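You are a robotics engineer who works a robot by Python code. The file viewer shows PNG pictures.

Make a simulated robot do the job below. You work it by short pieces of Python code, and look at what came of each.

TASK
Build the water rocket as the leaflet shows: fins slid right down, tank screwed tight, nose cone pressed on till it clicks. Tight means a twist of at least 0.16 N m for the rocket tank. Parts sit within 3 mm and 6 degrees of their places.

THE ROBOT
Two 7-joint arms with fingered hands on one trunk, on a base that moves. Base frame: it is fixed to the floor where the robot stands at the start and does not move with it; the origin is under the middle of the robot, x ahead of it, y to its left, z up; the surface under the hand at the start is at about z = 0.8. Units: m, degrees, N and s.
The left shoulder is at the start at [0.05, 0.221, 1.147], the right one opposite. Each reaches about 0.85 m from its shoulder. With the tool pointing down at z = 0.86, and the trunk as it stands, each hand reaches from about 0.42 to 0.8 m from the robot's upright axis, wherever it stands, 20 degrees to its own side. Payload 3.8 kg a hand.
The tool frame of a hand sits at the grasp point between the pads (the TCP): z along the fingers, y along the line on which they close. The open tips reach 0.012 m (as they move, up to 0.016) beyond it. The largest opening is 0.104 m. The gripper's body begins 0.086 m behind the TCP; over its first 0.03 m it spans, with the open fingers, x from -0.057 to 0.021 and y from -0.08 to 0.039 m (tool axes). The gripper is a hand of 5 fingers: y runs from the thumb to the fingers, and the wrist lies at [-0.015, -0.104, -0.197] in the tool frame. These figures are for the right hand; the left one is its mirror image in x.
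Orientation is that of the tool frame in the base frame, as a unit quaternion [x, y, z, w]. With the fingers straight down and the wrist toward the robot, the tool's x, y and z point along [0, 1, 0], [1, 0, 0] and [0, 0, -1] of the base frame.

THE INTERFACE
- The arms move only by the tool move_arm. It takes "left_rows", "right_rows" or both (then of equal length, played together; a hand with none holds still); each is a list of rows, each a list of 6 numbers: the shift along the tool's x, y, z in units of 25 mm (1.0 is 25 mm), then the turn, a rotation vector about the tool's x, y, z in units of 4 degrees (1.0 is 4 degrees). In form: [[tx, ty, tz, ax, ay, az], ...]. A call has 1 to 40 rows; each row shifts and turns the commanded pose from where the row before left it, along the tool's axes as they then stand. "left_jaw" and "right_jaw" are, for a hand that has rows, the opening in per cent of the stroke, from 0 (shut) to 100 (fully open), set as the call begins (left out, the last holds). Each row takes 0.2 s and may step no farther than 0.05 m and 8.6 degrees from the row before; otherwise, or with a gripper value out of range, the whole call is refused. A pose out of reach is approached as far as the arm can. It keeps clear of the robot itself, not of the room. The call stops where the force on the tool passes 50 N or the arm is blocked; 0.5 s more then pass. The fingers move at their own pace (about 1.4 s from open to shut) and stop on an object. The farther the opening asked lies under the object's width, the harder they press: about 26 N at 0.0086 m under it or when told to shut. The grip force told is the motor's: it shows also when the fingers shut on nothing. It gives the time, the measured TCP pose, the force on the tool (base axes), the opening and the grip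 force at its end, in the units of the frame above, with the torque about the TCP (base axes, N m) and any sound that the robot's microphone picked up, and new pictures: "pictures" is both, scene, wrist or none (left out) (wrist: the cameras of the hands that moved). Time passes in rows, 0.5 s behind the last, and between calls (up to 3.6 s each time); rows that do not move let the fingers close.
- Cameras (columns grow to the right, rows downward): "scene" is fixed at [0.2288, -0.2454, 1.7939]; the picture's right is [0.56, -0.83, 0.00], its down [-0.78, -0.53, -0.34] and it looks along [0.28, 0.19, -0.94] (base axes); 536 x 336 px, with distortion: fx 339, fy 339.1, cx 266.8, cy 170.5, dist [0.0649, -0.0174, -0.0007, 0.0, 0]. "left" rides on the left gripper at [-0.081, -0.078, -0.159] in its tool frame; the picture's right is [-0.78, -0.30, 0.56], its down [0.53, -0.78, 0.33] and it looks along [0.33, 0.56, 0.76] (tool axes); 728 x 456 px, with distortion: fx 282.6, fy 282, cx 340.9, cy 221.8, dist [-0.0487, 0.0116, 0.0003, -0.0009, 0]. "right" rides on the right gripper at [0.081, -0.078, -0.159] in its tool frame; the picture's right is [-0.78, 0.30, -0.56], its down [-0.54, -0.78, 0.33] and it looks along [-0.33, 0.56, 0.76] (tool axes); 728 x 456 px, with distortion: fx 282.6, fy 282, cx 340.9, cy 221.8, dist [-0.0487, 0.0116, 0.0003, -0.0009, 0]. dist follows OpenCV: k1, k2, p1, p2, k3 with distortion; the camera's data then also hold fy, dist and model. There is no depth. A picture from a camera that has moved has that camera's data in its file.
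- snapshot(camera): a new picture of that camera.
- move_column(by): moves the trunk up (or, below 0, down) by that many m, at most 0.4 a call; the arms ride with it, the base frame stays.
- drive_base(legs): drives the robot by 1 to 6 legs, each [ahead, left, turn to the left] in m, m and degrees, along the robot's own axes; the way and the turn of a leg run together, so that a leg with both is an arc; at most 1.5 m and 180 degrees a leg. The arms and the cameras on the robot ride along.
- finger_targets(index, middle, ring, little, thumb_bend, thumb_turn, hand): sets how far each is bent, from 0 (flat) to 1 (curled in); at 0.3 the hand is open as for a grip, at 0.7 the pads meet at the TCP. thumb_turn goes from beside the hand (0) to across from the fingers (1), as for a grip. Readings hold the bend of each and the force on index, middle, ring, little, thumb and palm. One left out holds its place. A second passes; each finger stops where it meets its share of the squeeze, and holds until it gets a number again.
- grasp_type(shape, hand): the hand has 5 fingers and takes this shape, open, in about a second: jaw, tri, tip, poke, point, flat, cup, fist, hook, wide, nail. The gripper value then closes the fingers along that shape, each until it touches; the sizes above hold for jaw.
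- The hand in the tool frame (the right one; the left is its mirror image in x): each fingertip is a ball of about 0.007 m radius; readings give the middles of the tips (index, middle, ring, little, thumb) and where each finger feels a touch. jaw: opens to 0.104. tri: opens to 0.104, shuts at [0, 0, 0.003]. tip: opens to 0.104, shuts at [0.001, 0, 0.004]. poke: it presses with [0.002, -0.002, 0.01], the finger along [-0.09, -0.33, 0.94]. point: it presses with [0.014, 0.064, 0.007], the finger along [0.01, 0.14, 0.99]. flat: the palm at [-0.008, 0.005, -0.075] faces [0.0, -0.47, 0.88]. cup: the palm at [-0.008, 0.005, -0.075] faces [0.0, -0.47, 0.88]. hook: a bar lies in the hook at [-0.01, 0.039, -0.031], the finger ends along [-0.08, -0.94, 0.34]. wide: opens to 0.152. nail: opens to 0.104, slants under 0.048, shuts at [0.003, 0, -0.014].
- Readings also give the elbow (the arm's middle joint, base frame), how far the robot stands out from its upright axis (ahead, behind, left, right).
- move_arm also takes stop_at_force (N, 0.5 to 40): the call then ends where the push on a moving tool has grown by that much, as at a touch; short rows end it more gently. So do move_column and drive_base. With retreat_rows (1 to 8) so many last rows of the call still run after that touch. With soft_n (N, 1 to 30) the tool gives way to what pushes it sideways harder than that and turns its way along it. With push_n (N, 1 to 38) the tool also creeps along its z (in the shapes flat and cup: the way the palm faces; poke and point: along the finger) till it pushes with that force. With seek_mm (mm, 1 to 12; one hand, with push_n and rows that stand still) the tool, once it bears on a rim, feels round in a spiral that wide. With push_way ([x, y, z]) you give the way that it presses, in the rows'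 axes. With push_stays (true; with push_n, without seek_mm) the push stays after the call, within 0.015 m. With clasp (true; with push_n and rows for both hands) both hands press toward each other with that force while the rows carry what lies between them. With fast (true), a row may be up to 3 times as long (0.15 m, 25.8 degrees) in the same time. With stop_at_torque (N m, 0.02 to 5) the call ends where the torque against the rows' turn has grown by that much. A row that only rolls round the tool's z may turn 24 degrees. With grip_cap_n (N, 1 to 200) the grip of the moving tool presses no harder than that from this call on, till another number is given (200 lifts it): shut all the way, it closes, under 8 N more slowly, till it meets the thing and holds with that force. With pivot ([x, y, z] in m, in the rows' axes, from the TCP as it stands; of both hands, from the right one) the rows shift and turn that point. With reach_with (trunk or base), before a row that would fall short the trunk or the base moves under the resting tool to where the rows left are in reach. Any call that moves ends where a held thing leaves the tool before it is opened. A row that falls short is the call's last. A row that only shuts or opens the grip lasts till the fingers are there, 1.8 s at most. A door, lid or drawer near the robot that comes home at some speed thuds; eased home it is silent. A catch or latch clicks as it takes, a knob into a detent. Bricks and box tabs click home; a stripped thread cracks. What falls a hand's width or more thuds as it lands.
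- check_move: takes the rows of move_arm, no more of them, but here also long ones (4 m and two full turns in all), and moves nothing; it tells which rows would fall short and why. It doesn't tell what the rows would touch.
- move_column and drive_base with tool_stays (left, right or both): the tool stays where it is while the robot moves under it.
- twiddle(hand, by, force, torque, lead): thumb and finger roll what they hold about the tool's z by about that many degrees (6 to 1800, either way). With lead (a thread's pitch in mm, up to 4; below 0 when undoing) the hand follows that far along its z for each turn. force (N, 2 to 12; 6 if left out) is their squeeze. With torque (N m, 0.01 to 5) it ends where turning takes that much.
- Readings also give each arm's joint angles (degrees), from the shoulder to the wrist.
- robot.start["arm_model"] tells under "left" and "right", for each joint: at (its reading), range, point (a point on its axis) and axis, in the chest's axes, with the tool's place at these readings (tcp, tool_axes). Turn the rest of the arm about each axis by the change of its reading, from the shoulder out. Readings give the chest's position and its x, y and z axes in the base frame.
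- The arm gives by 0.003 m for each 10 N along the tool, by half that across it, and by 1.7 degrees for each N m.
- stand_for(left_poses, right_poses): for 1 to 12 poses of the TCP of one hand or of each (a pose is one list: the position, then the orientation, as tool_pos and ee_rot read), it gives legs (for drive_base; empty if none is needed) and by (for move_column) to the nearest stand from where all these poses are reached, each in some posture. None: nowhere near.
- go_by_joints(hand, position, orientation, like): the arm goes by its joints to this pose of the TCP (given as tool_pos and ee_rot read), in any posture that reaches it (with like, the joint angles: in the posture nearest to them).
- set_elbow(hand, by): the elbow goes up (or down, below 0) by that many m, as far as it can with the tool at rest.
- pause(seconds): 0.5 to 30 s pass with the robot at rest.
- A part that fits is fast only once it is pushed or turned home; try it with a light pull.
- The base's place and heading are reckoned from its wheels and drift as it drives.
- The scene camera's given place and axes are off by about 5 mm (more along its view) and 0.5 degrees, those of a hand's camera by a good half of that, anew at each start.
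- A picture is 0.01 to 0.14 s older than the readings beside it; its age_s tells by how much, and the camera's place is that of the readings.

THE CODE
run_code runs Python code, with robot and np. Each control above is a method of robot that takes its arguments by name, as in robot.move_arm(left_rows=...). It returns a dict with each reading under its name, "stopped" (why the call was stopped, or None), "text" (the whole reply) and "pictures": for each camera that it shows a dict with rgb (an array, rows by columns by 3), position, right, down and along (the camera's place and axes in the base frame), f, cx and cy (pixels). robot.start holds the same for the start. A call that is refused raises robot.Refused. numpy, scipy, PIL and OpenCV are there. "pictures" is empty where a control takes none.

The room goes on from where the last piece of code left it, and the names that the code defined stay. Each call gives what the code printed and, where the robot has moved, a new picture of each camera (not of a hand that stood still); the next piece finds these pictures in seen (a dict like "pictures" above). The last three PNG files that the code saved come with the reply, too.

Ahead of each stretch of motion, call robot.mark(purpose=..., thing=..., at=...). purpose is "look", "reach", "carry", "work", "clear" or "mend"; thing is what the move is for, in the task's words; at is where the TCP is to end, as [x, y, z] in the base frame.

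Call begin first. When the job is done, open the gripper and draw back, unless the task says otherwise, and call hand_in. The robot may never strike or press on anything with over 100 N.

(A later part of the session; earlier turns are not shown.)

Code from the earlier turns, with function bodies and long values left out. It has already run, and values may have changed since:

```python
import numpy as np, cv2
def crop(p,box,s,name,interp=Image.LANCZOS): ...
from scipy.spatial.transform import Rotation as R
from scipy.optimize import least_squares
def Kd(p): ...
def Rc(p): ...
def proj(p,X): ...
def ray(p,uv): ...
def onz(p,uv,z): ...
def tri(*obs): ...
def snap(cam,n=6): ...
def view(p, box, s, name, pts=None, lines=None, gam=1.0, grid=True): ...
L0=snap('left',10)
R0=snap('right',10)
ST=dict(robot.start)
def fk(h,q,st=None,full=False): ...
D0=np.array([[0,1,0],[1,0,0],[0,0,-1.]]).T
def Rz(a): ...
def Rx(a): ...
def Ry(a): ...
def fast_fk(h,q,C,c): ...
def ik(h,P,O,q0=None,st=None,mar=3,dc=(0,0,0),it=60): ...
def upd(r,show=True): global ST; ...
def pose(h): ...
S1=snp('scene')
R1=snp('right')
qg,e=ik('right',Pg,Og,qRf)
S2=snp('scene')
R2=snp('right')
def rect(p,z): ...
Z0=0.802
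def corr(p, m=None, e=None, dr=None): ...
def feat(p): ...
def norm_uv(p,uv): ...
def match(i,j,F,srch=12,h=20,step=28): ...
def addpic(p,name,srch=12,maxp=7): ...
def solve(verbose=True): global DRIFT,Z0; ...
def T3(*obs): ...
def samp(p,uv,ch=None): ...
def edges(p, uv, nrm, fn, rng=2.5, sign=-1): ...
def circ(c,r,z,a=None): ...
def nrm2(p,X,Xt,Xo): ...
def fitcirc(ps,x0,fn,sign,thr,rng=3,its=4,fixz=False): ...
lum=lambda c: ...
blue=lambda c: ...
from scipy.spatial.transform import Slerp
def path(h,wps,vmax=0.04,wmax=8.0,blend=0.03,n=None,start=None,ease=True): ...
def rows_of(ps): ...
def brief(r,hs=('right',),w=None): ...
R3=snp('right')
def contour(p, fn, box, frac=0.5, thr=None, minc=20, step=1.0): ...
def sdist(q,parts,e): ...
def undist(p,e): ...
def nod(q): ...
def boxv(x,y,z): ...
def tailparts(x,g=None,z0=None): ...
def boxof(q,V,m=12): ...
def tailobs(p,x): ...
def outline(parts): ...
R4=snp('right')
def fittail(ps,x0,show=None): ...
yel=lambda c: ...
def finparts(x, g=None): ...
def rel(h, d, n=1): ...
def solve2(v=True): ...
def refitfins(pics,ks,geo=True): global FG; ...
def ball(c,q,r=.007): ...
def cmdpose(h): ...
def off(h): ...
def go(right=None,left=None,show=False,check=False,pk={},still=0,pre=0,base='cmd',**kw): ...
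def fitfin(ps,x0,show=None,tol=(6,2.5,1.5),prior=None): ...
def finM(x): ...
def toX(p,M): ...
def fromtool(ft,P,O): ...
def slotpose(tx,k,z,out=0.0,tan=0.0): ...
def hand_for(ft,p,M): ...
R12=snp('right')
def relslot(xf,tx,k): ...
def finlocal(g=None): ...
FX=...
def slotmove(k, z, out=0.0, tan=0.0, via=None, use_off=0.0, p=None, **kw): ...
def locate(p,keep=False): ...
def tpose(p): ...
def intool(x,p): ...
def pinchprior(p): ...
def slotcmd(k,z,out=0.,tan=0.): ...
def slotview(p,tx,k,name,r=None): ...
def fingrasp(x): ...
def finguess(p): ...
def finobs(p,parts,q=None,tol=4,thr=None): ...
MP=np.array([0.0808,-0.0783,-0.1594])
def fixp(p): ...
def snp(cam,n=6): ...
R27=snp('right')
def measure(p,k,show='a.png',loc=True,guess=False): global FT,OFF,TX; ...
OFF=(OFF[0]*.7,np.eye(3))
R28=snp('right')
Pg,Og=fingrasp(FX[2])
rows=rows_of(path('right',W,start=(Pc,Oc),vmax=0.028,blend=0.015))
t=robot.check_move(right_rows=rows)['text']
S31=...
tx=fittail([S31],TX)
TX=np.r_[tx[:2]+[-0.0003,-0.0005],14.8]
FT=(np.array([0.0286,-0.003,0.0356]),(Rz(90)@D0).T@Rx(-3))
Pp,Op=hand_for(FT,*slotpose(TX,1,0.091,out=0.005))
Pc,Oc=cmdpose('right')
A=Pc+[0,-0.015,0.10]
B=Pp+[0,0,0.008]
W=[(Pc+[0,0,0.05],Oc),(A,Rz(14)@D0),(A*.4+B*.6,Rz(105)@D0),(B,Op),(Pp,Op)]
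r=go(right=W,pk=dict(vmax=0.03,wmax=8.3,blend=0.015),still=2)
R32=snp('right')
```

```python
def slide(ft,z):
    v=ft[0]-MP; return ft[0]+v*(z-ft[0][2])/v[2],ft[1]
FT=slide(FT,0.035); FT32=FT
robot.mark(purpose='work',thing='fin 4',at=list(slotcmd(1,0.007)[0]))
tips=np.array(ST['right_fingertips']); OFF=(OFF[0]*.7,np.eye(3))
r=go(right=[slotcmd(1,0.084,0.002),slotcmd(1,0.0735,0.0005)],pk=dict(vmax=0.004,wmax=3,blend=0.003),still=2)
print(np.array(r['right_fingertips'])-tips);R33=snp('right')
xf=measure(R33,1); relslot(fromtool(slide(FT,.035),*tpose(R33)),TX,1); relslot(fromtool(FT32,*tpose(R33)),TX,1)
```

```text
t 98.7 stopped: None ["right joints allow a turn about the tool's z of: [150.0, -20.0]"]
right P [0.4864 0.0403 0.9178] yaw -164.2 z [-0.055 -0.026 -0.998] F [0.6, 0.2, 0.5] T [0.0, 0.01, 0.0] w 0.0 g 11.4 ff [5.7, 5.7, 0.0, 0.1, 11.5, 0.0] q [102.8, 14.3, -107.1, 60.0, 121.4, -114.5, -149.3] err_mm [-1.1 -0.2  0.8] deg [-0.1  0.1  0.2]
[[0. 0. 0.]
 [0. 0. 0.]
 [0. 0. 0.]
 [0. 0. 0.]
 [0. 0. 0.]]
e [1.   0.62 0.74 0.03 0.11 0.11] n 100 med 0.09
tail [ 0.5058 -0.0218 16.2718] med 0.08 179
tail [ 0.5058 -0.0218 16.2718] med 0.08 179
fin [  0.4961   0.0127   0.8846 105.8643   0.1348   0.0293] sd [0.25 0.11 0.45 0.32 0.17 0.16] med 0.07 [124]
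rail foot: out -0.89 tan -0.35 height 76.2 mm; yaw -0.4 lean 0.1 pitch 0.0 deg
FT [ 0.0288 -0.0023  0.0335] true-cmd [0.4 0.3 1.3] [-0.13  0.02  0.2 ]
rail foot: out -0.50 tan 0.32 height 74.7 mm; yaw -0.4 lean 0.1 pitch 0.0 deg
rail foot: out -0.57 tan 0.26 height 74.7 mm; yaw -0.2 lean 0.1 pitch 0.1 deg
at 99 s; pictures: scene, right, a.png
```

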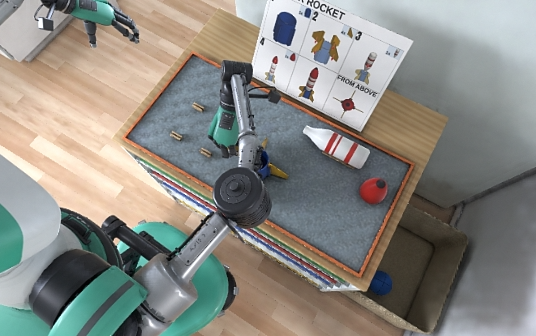

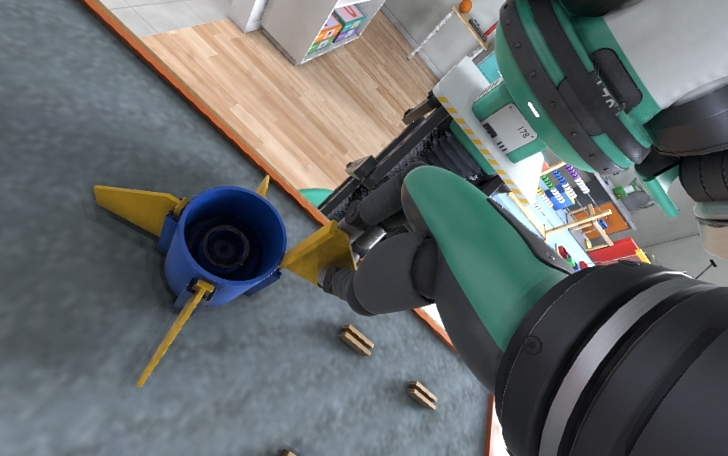

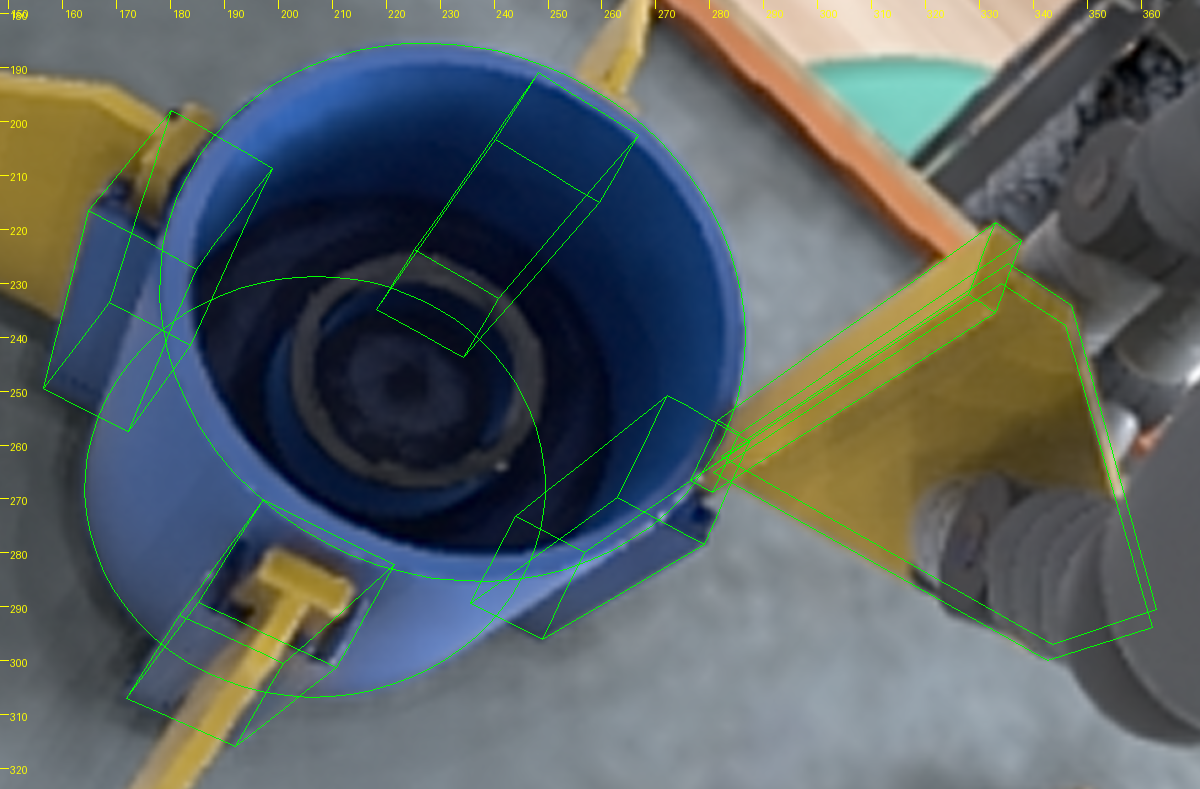

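```python
Pc,Oc=cmdpose('right')
rows=rel('right',[0,0,-0.012],5)
Ov=Oc.T@np.array([0,0,-1.]); rows=[[*map(float,Ov*0.0024/.025),0,0,0]]*5+[[*map(float,Ov*0.004/.025),0,0,0]]*15
r=upd(robot.move_arm(right_rows=rows,stop_at_force=4.5),False);brief(r)
R34=snp('right'); locate(R34); TX=fittail([R34],TX,'a.png'); relslot(fromtool(FT32,*tpose(R34)),TX,1)
```

```text
t 103.4 stopped: stopped in row 20 (right hand): the force on the tool changed by as much as was asked; the commanded pose now lies on the row's line, as far along as the tool got ["right joints allow a turn about the tool's z of: [140.0, -30.0]", "stopped in row 20 (right hand): the force on the tool changed by as much as was asked; the commanded pose now lies on the row's line, as far along as the tool got"]
right P [0.4887 0.0407 0.8504] yaw -164.2 z [-0.055 -0.026 -0.998] F [0.1, -0.5, 1.9] T [0.0, 0.04, 0.02] w 0.0 g 12.6 ff [6.1, 5.6, 0.0, 0.0, 11.5, 0.0] q [97.4, 12.4, -109.8, 56.7, 118.5, -109.3, -152.2]
e [ 1.37  0.03 -0.14  0.06 -0.09 -0.02] n 36 med 0.09
tail [ 0.5048 -0.0224 16.7592] med 0.13 134
rail foot: out -0.30 tan -1.26 height 7.8 mm; yaw -0.7 lean 0.0 pitch 0.1 deg
at 103 s; pictures: scene, right, a.png
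```

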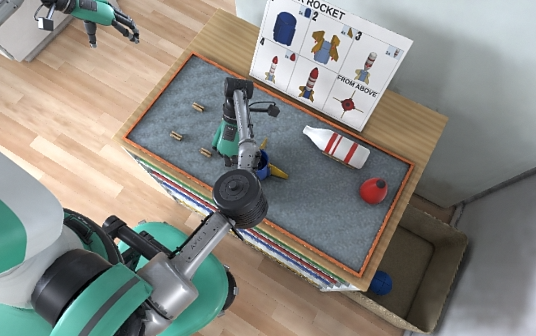

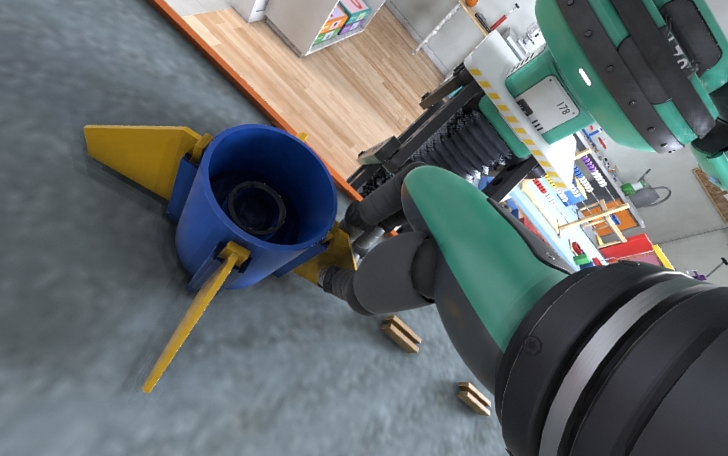

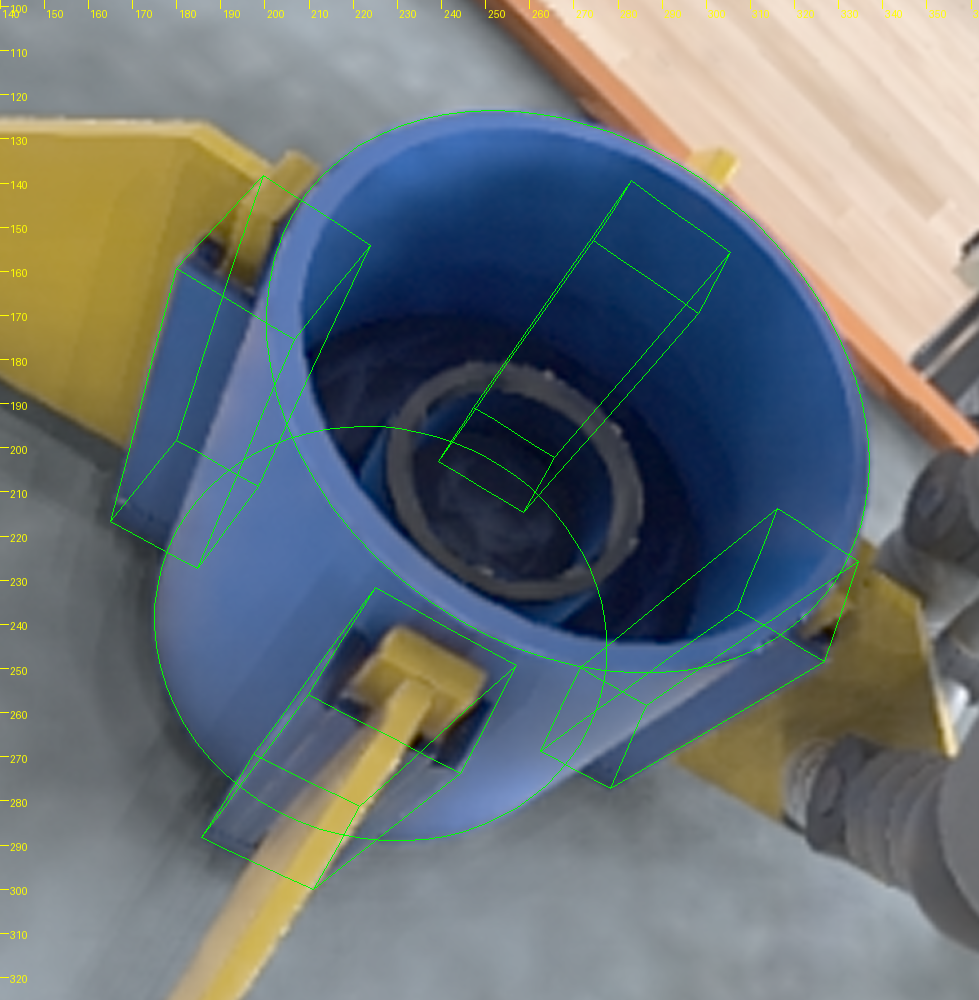

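```python
red=lambda c:c[...,0]
def revparts(p0,ax,prof,n=36):
    ax=ax/np.linalg.norm(ax); a=np.cross(ax,[1,0.01,0.02]);a/=np.linalg.norm(a);b=np.cross(ax,a); t=np.linspace(0,2*np.pi,n,endpoint=False)[:,None]
    ring=[p0+ax*s+r_*(a*np.cos(t)+b*np.sin(t)) for s,r_ in prof]
    return [np.r_[ring[i],ring[i+1]] for i in range(len(ring)-1)]
KG=np.array([.029,.004,.032,.135,.0135,.195,.208])
def tankprof(g): return [(0,g[0]),(g[1],g[2]),(g[3],g[2]),(g[5],g[4]),(g[6],g[4])]
def tankparts(x,g=None):
    g=KG if g is None else g; return revparts(x[:3],Rz(x[3])@Ry(-x[4])@np.array([1.,0,0]),tankprof(g))
def isfelt(o):
    g=o.mean(-1)+1e-3; return (g<150)&(o[...,2]/g>0.98)&(o[...,2]/g<1.2)&(o[...,0]/g>0.8)&(o[...,0]/g<1.02)
def silobs(p,parts,fn,thr,tol,outf=isfelt):
    q=corr(p)
    try: e,n,o=contour(p,fn,boxof(q,parts,12),thr=thr)
    except Exception: return nod(q),np.zeros((0,2)),np.zeros((0,2))
    e=e[outf(o)]
    if not len(e): return nod(q),e,e
    eu=undist(p,e);k=abs(sdist(nod(q),parts,eu))<tol; return nod(q),eu[k],e[k]
KX=np.array([0.708,-0.284,Z0+.032,93.5,0])
pp=[R0,R1,R2,R3,R4,R27,R28,S2,S31]
for tol in (10,4,2):
    ob=[silobs(p,tankparts(KX),red,140,tol) for p in pp]
    f=lambda y:np.concatenate([sdist(q,tankparts(y[:5],y[5:]),e) for q,e,_ in ob if len(e)])
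    s=least_squares(f,np.r_[KX,KG],loss='cauchy',f_scale=.4 if tol<5 else 1.5,x_scale=[.001]*3+[1,1]+[.001]*7,max_nfev=25); KX=s.x[:5];KG=s.x[5:]
    print(KX,KG,np.median(abs(s.fun)),[len(e) for _,e,_ in ob])
view(corr(R2),(105,30,330,190),5,'a.png',lines=outline(tankparts(KX)))
view(corr(R28),(60,0,340,110),4,'b.png',lines=outline(tankparts(KX)))
CH=np.array([0,.015,.03,.045,.06,.075,.085]);CG=np.array([.034,.034,.032,.029,.024,.016,.009])
def coneparts(x,g=None,ax=(0,0,1.)):
    g=CG if g is None else g; return revparts(np.array(x[:3]),np.array(ax),list(zip(CH,g)))
redness=lambda c:c[...,0]-c[...,1]
CX=np.array([.641,-.345,Z0])
for tol in (8,3,2):
    ob=[silobs(p,coneparts(CX),redness,35,tol) for p in [R0,R2,R3,R12,R27,R28,L0,S1,S31]]
    f=lambda y:np.concatenate([sdist(q,coneparts(np.r_[y[:2],Z0],y[2:]),e) for q,e,_ in ob if len(e)])
    s=least_squares(f,np.r_[CX[:2],CG],loss='cauchy',f_scale=.4 if tol<5 else 1.5,x_scale=.001,max_nfev=25); CX=np.r_[s.x[:2],Z0];CG=s.x[2:]
    print(CX,CG,np.median(abs(s.fun)),[len(e) for _,e,_ in ob])
view(corr(R27),(260,5,345,100),10,'c.png',lines=outline(coneparts(CX)))
```

```text
[ 0.704  -0.2807  0.8431 93.9912 -0.6177] [0.024  0.0057 0.0309 0.1421 0.0133 0.1878 0.2052] 0.2759674823456635 [140, 139, 175, 136, 198, 200, 208, 168, 141]
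[ 0.7037 -0.2801  0.8407 93.9019  0.1102] [0.0275 0.0056 0.0324 0.1365 0.0133 0.1874 0.2046] 0.15075181627241463 [139, 131, 175, 130, 171, 200, 206, 120, 108]
[ 0.7037 -0.2801  0.8405 93.9029  0.1698] [0.0277 0.0055 0.0325 0.1361 0.0133 0.1874 0.2046] 0.13317608268001635 [137, 125, 174, 98, 148, 190, 179, 119, 108]
[ 0.6386 -0.3463  0.8085] [ 0.0353  0.0358  0.0337  0.0308  0.0251  0.0173 -0.    ] 0.16897303334181402 [136, 158, 120, 122, 153, 145, 131, 81, 79]
[ 0.6387 -0.3465  0.8085] [ 0.0354  0.0358  0.0337  0.0304  0.0251  0.018  -0.    ] 0.13576319178486074 [126, 144, 100, 113, 134, 127, 128, 70, 68]
[ 0.6387 -0.3465  0.8085] [ 0.0354  0.0358  0.0336  0.0304  0.0251  0.018  -0.    ] 0.13035873199191883 [123, 139, 98, 112, 127, 119, 128, 68, 67]
at 103 s; pictures: a.png, b.png, c.png
```

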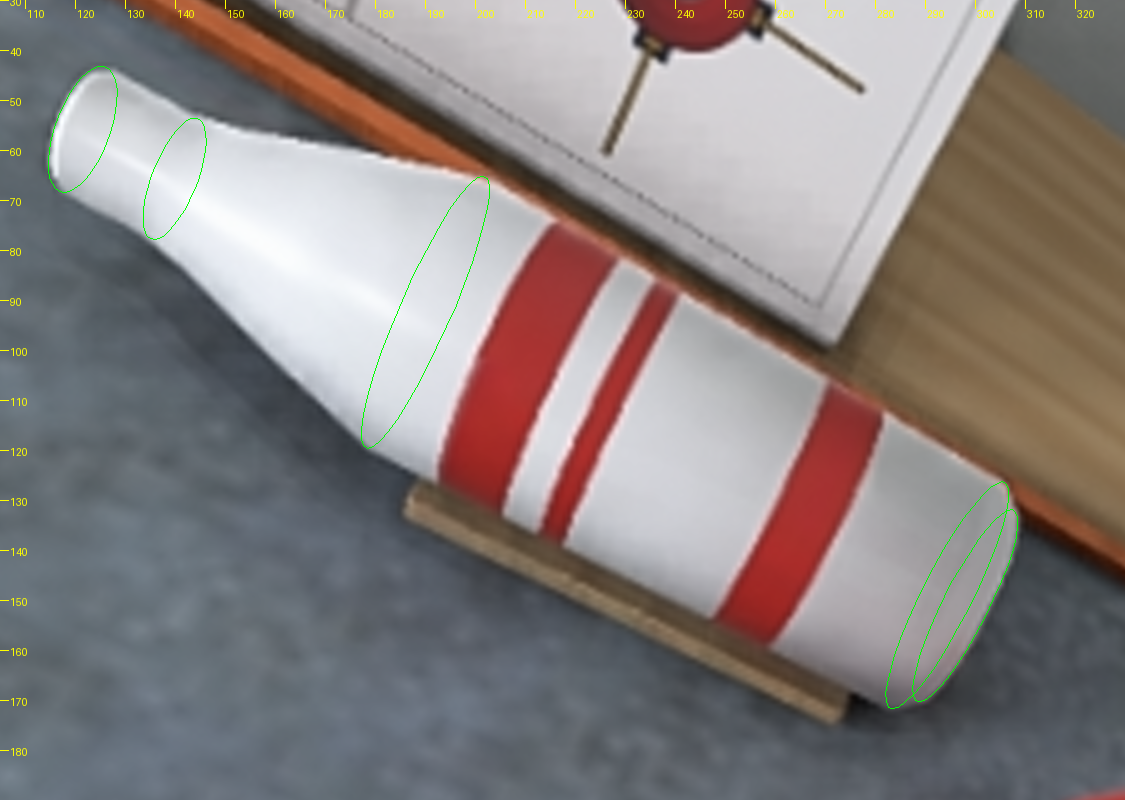

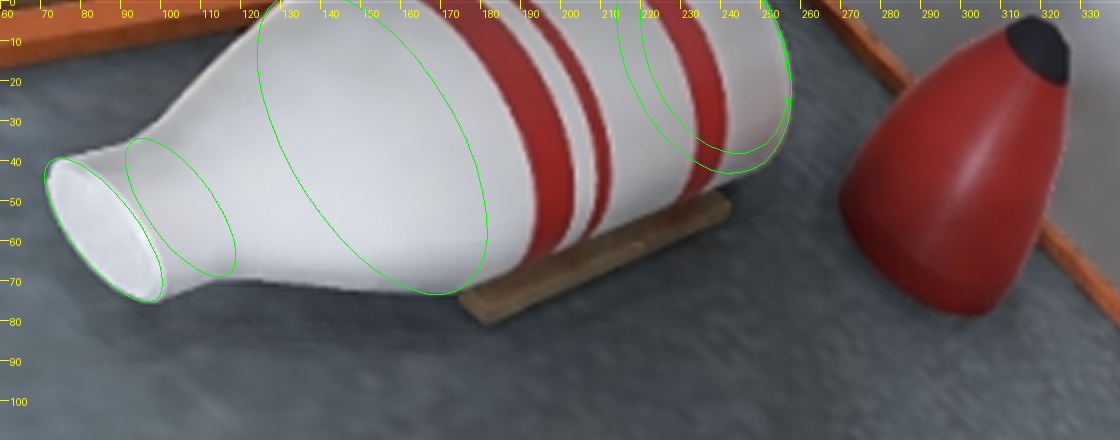

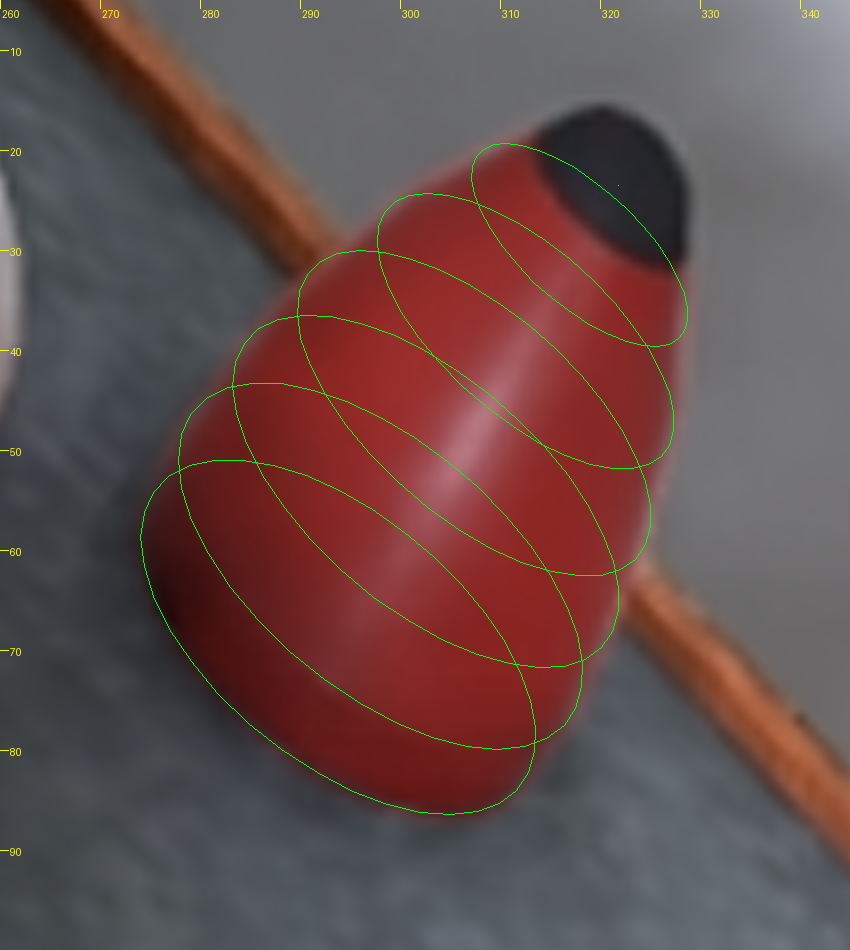

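```python
kax=Rz(KX[3])@np.array([1.,0,0])
def tankgrasp(s,tau,depth=0.008):
    O=Rz(KX[3]-90)@Rx(tau)@D0; c=np.r_[KX[:2],Z0+.0325]+kax*s
    return c+O@np.array([0.0,0,depth]),O,c
for tau in (0,25,40):
    Pk,Ok,c=tankgrasp(0.06,tau); qk,e=ik('right',Pk,Ok,qg); print('tau',tau,Ok[:,2],qk.round(),round(e))
    at=Ok.T@kax; 
    U=Rx(-90)@Rz(90-KX[3])@Ok   # upright, hand heading -90
    for z in (1.0,1.06):
        res=[];q=qk
        # continuous: first to heading 0 then sweep
        P1=np.array([.505,-.022,z]);O1=Rz(90)@U
        for t in np.linspace(0,1,15):
            q,e=ik('right',Pk*(1-t)+P1*t+[0,0,.1*np.sin(np.pi*t)],Slerp([0,1],R.from_matrix([Ok,O1]))(t).as_matrix(),q)
        for sg in (1,-1):
            qq=q;last=None
            for h in range(0,sg*200,sg*10):
                qq,e=ik('right',P1,Rz(90+h)@U,qq,mar=4)
                if e>1: break
                last=(h,qq.round())
            res.append(last)
        print(z,q.round(),res)
```

```text
tau 0 [ 0.  0. -1.] [ 63.  37. -37.  53.  52. -57.  -2.] 0
1.0 [ -2.  72. -13. 135. -46. -10.  17.] [(80, array([ 56.,  40., -36.,  62., -37., 111.,   5.])), (-10, array([ 11.,  72., -29., 139., -36., -28.,   5.]))]
1.06 [ 12.  87. -19. 140. -39. -16.  27.] [(80, array([ 58.,  39., -27.,  67., -37., 111.,  16.])), (0, array([ 12.,  87., -19., 140., -39., -16.,  27.]))]
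tau 25 [-0.0288  0.4216 -0.9063] [ 72.  31. -29.  24.  77. -60. -24.] 0
1.0 [ 24.  80. -23. 136.  55. -24. -50.] [(80, array([  64.,   42.,  -39.,   69.,  130., -111., -157.])), (-10, array([ 21.,  69., -20., 140.,  34., -39., -34.]))]
1.06 [ 32.  80. -19. 137.  67. -32. -54.] [(80, array([  72.,   44.,  -42.,   70.,  136., -111., -151.])), (0, array([ 32.,  80., -19., 137.,  67., -32., -54.]))]
tau 40 [-0.0438  0.6413 -0.766 ] [ 77.  28. -25.   7.  88. -64. -34.] 17
1.0 [  98.   15.  -58.    5.  112. -106. -124.] [None, None]
1.06 [ 107.   13.  -59.    5.  108. -109. -115.] [None, None]
at 103 s; pictures: none, as the robot has not moved
```

```python
Pk,Ok,c=tankgrasp(0.085,0,depth=0.004); Pc,Oc=cmdpose('right')
A=Pc+[0,0,0.08];B=Pk+[0,0,0.085]
W=[(A,Oc),(A*.6+B*.4+[0,0,0.012],Rz(100)@D0),(B,Ok)]
rows=rows_of(path('right',W+[(Pk,Ok)],start=(Pc,Oc),vmax=0.03,wmax=8.3,blend=0.015)); t=robot.check_move(right_rows=rows)['text'];print(len(rows),t,Pk)
if t.startswith('every row'):
    robot.mark(purpose='reach',thing='rocket tank',at=list(Pk))
    r=go(right=W,right_jaw=30,pre=2,pk=dict(vmax=0.03,wmax=8.3,blend=0.015))
    r=upd(robot.grasp_type(shape='jaw',hand='right'),False);brief(r)
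    R35=snp('right'); S35=snp('scene')
```

```text
30 every row is in reach
right fingertips at the last pose, as now bent (base frame): [[0.703, -0.187, 0.833], [0.704, -0.203, 0.833], [0.694, -0.22, 0.903], [0.695, -0.232, 0.907], [0.691, -0.195, 0.834]] [ 0.6979 -0.1953  0.837 ]
t 111.1 stopped: None ["right joints allow a turn about the tool's z of: [80.0, -40.0]"]
right P [ 0.6977 -0.1949  0.9223] yaw 3.7 z [-0.001 -0.001 -1.   ] F [-0.1, 0.4, 0.8] T [-0.02, 0.03, 0.01] w 0.0304 g 0.0 ff [0.0, 0.1, 0.0, 0.0, 0.0, 0.0] q [114.4, 44.4, -124.4, 62.5, 103.3, -39.3, 12.9] err_mm [-0.2  0.4  0.3] deg [-0.1  0.1 -0.2]
t 112.0 stopped: None []
right P [ 0.6992 -0.1945  0.9204] yaw 3.9 z [-0.001 -0.001 -1.   ] F [-0.6, 0.0, 0.1] T [0.01, 0.03, 0.04] w 0.0988 g 0.0 ff [0.0, 0.0, 0.1, 0.0, 0.0, 0.1] q [114.4, 44.4, -124.5, 62.5, 103.3, -39.2, 12.8]
at 112 s; pictures: scene, right
```

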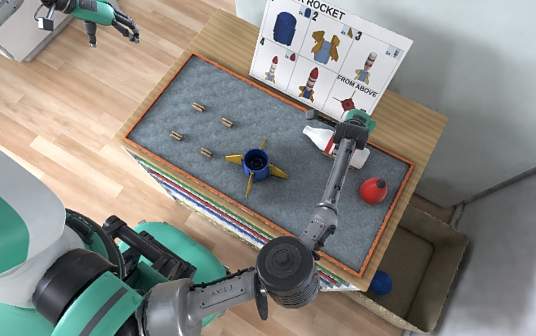

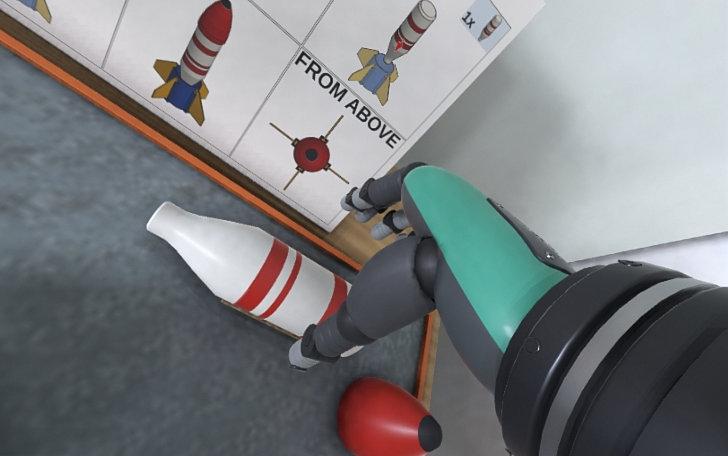

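```python
locate(R35)
def fittank(ps,x0,tols=(6,3,2),thr=140,show=None,outf=isfelt):
    x=np.array(x0,float)
    for tol in tols:
        ob=[silobs(p,tankparts(x),red,thr,tol,outf) for p in ps]
        s=least_squares(lambda y:np.concatenate([sdist(q,tankparts(y),e) for q,e,_ in ob if len(e)]),x,loss='cauchy',f_scale=.4 if tol<5 else 1.5,x_scale=[.001]*3+[1,1],max_nfev=25); x=s.x
    print('tank',x,np.median(abs(s.fun)).round(2),[len(e) for _,e,_ in ob]); return x
fittank([R35,R2],KX)
view(corr(R35),(135,190,375,370),5,'a.png',lines=outline(tankparts(KX)))
view(R35,(140,0,520,200),3.2,'b.png')
tx=fittail([S35],TX)
view(corr(S35),(215,125,300,205),12,'c.png',lines=sum([outline(finparts(toX(*slotpose(TX,k,0.0075)))) for k in range(4)],[]))
```

```text
e [-0.17 -0.04 -0.68  0.11  0.04 -0.01] n 118 med 0.08
tank [ 0.7035 -0.28    0.8408 93.7104  0.0184] 0.17 [286, 174]
tail [ 0.5058 -0.0216 12.5903] med 0.15 50
at 112 s; pictures: a.png, b.png, c.png
```

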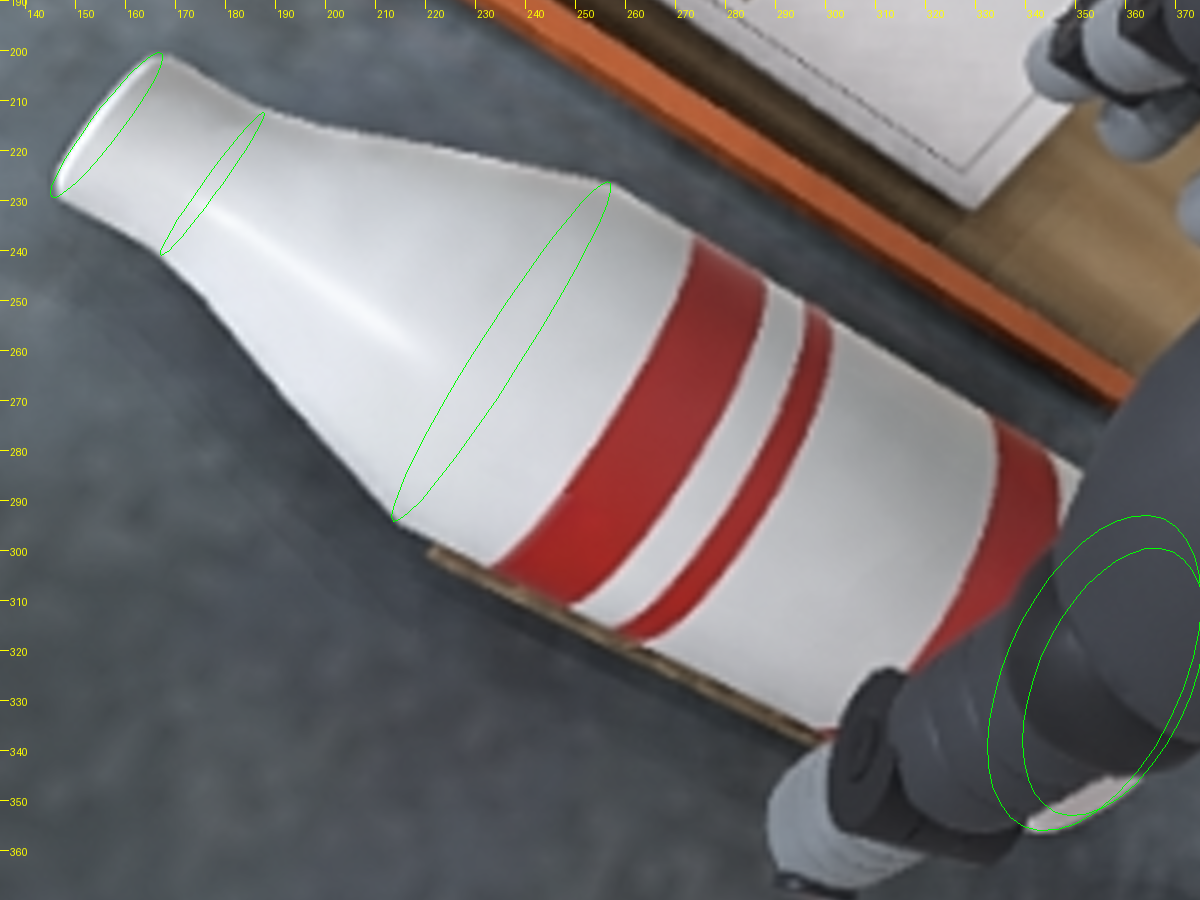

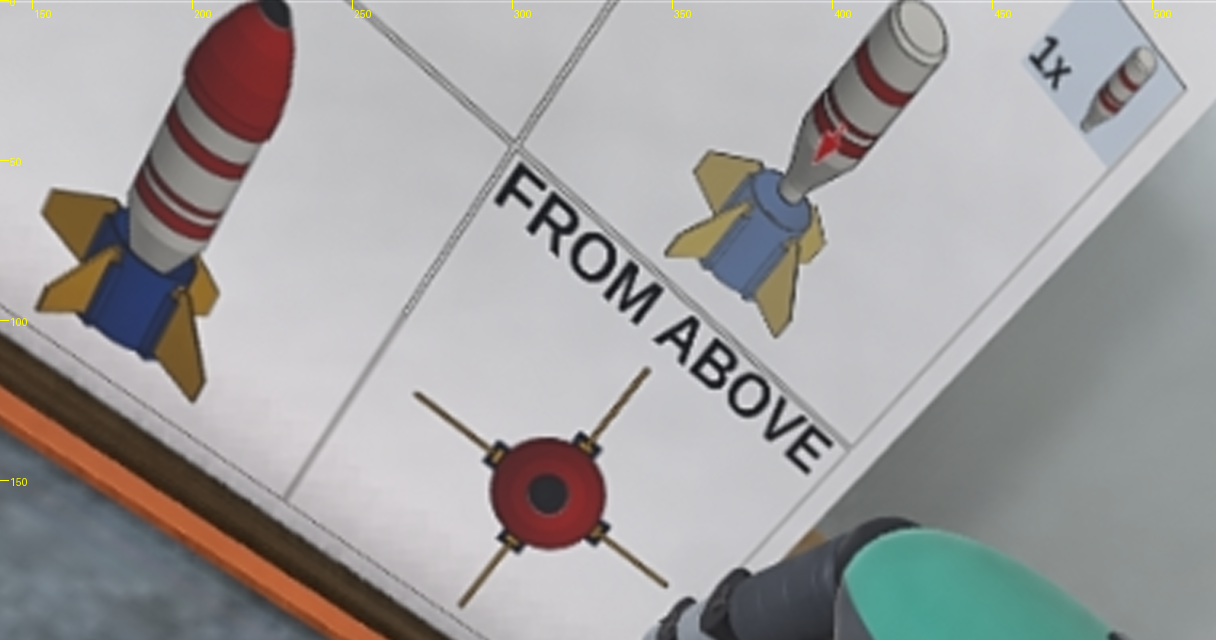

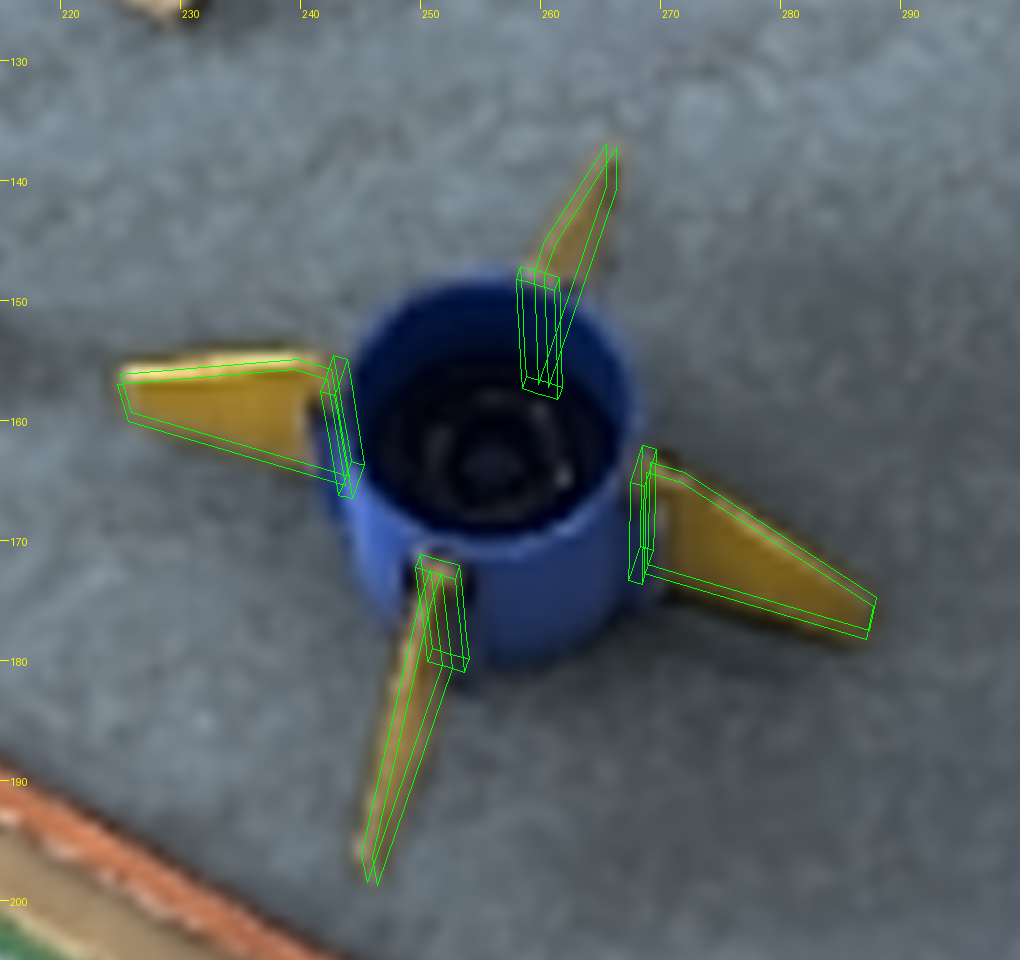

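```python
r=go(right=[(Pk,Ok)],right_jaw=88,pk=dict(vmax=0.02))
R36=snp('right')
view(corr(R36),(120,120,420,380),4,'a.png',lines=outline(tankparts(KX)))
ok=abs(np.array(r['right_wrist_force'])).max()<2.5
```

```text
t 113.8 stopped: None ["right joints allow a turn about the tool's z of: [80.0, -30.0]"]
right P [ 0.6964 -0.1957  0.8359] yaw 3.9 z [-0.001 -0.001 -1.   ] F [-0.1, -0.3, -0.1] T [0.0, 0.01, 0.04] w 0.0926 g 0.1 ff [0.0, 0.0, 0.0, 0.1, 0.0, 0.0] q [103.6, 42.4, -122.8, 58.4, 101.2, -31.4, 13.1] err_mm [-1.5 -0.4 -1.1] deg [-0.1  0.1 -0. ]
at 114 s; pictures: scene, right, a.png
```

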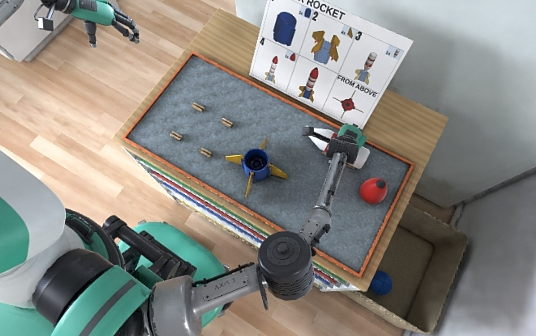

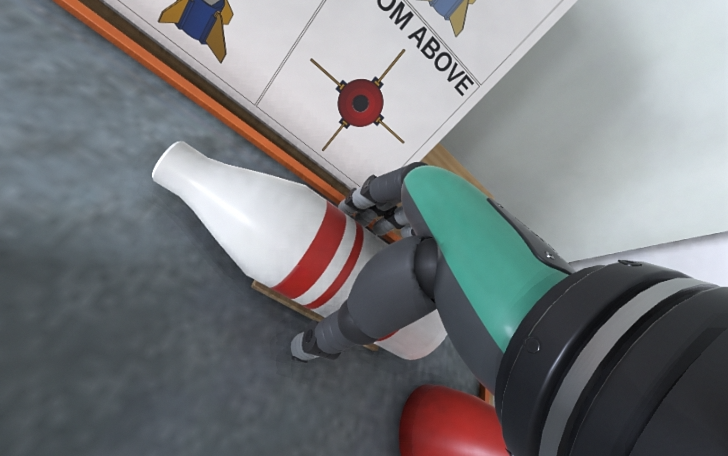

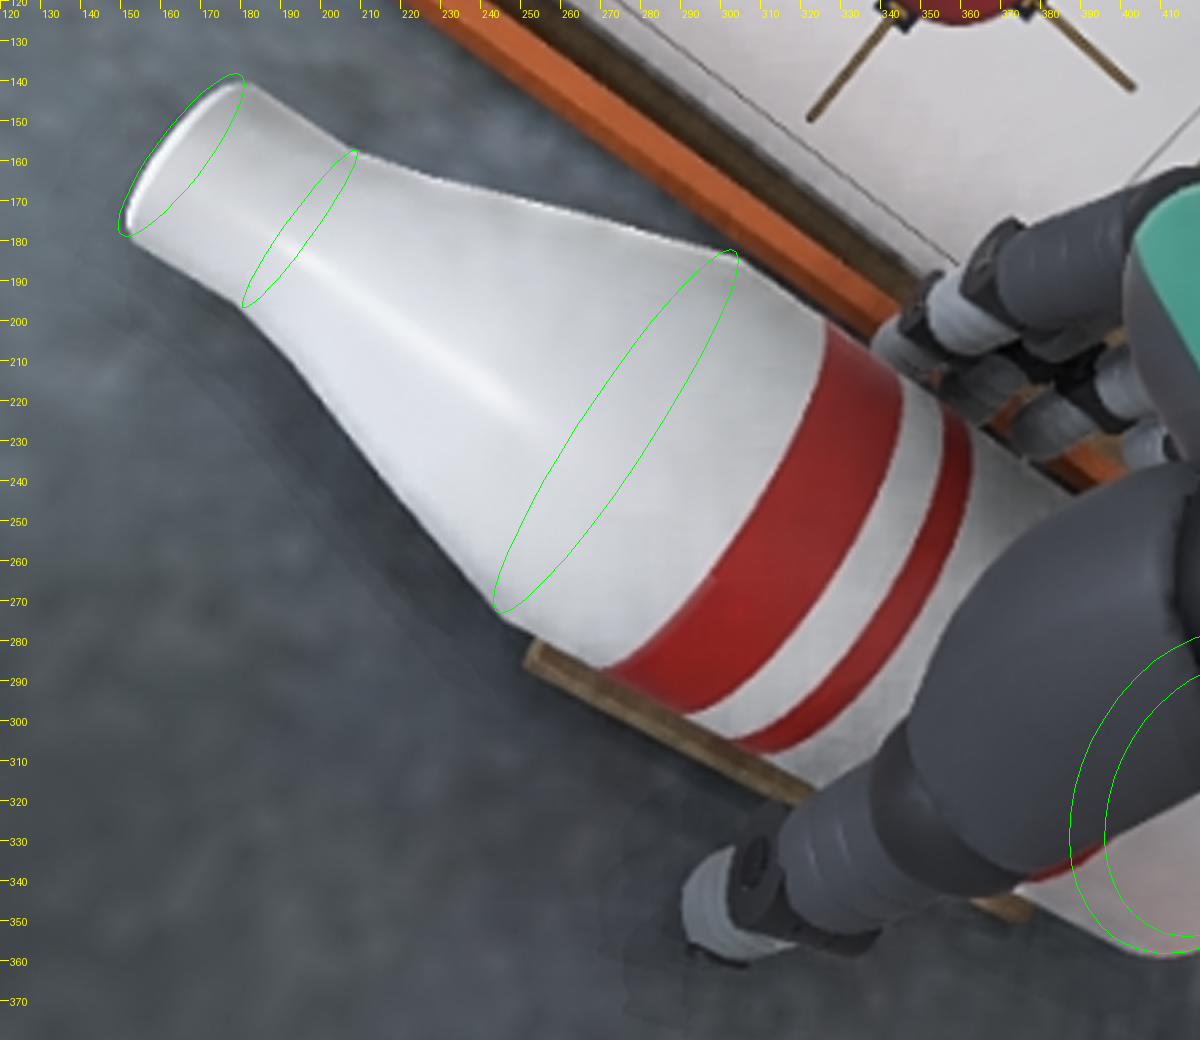

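```python
r=upd(robot.move_arm(right_rows=[[0]*6]*4,right_jaw=45,grip_cap_n=16),False);brief(r);print(r['right_fingertips'])
R37=snp('right');locate(R37); kx=fittank([R37],KX)
def kaxis(x): return Rz(x[3])@Ry(-x[4])@np.array([1.,0,0])
P,O=tpose(R37); KT=(O.T@(kx[:3]+kaxis(kx)*KG[6]-P),O.T@kaxis(kx)); print('neck end, axis in tool',KT)
view(corr(R37),(120,120,450,380),3.6,'a.png',lines=outline(tankparts(kx)))
```

```text
t 115.5 stopped: None ["right joints allow a turn about the tool's z of: [80.0, -30.0]"]
right P [ 0.6971 -0.1959  0.8359] yaw 3.9 z [-0.003 -0.003 -1.   ] F [-0.3, 0.1, 0.0] T [-0.02, -0.01, -0.02] w 0.0559 g 15.7 ff [8.4, 4.6, 1.7, 1.5, 16.0, 0.1] q [103.5, 42.3, -122.7, 58.1, 101.3, -31.4, 12.9]
[[0.0058, 0.0335, 0.0043], [-0.0105, 0.034, 0.0043], [-0.0273, 0.0351, 0.0001], [-0.0416, 0.0328, -0.0125], [0.0021, -0.0375, 0.003]]
e [ 0.55  1.44 -0.32 -0.05 -0.05  0.14] n 88 med 0.08
tank [ 0.6999 -0.2799  0.8423 91.8245 -0.2956] 0.2 [348]
neck end, axis in tool (array([ 0.1196,  0.0036, -0.0047]), array([0.9993, 0.0371, 0.0014]))
at 116 s; pictures: scene, right, a.png
```

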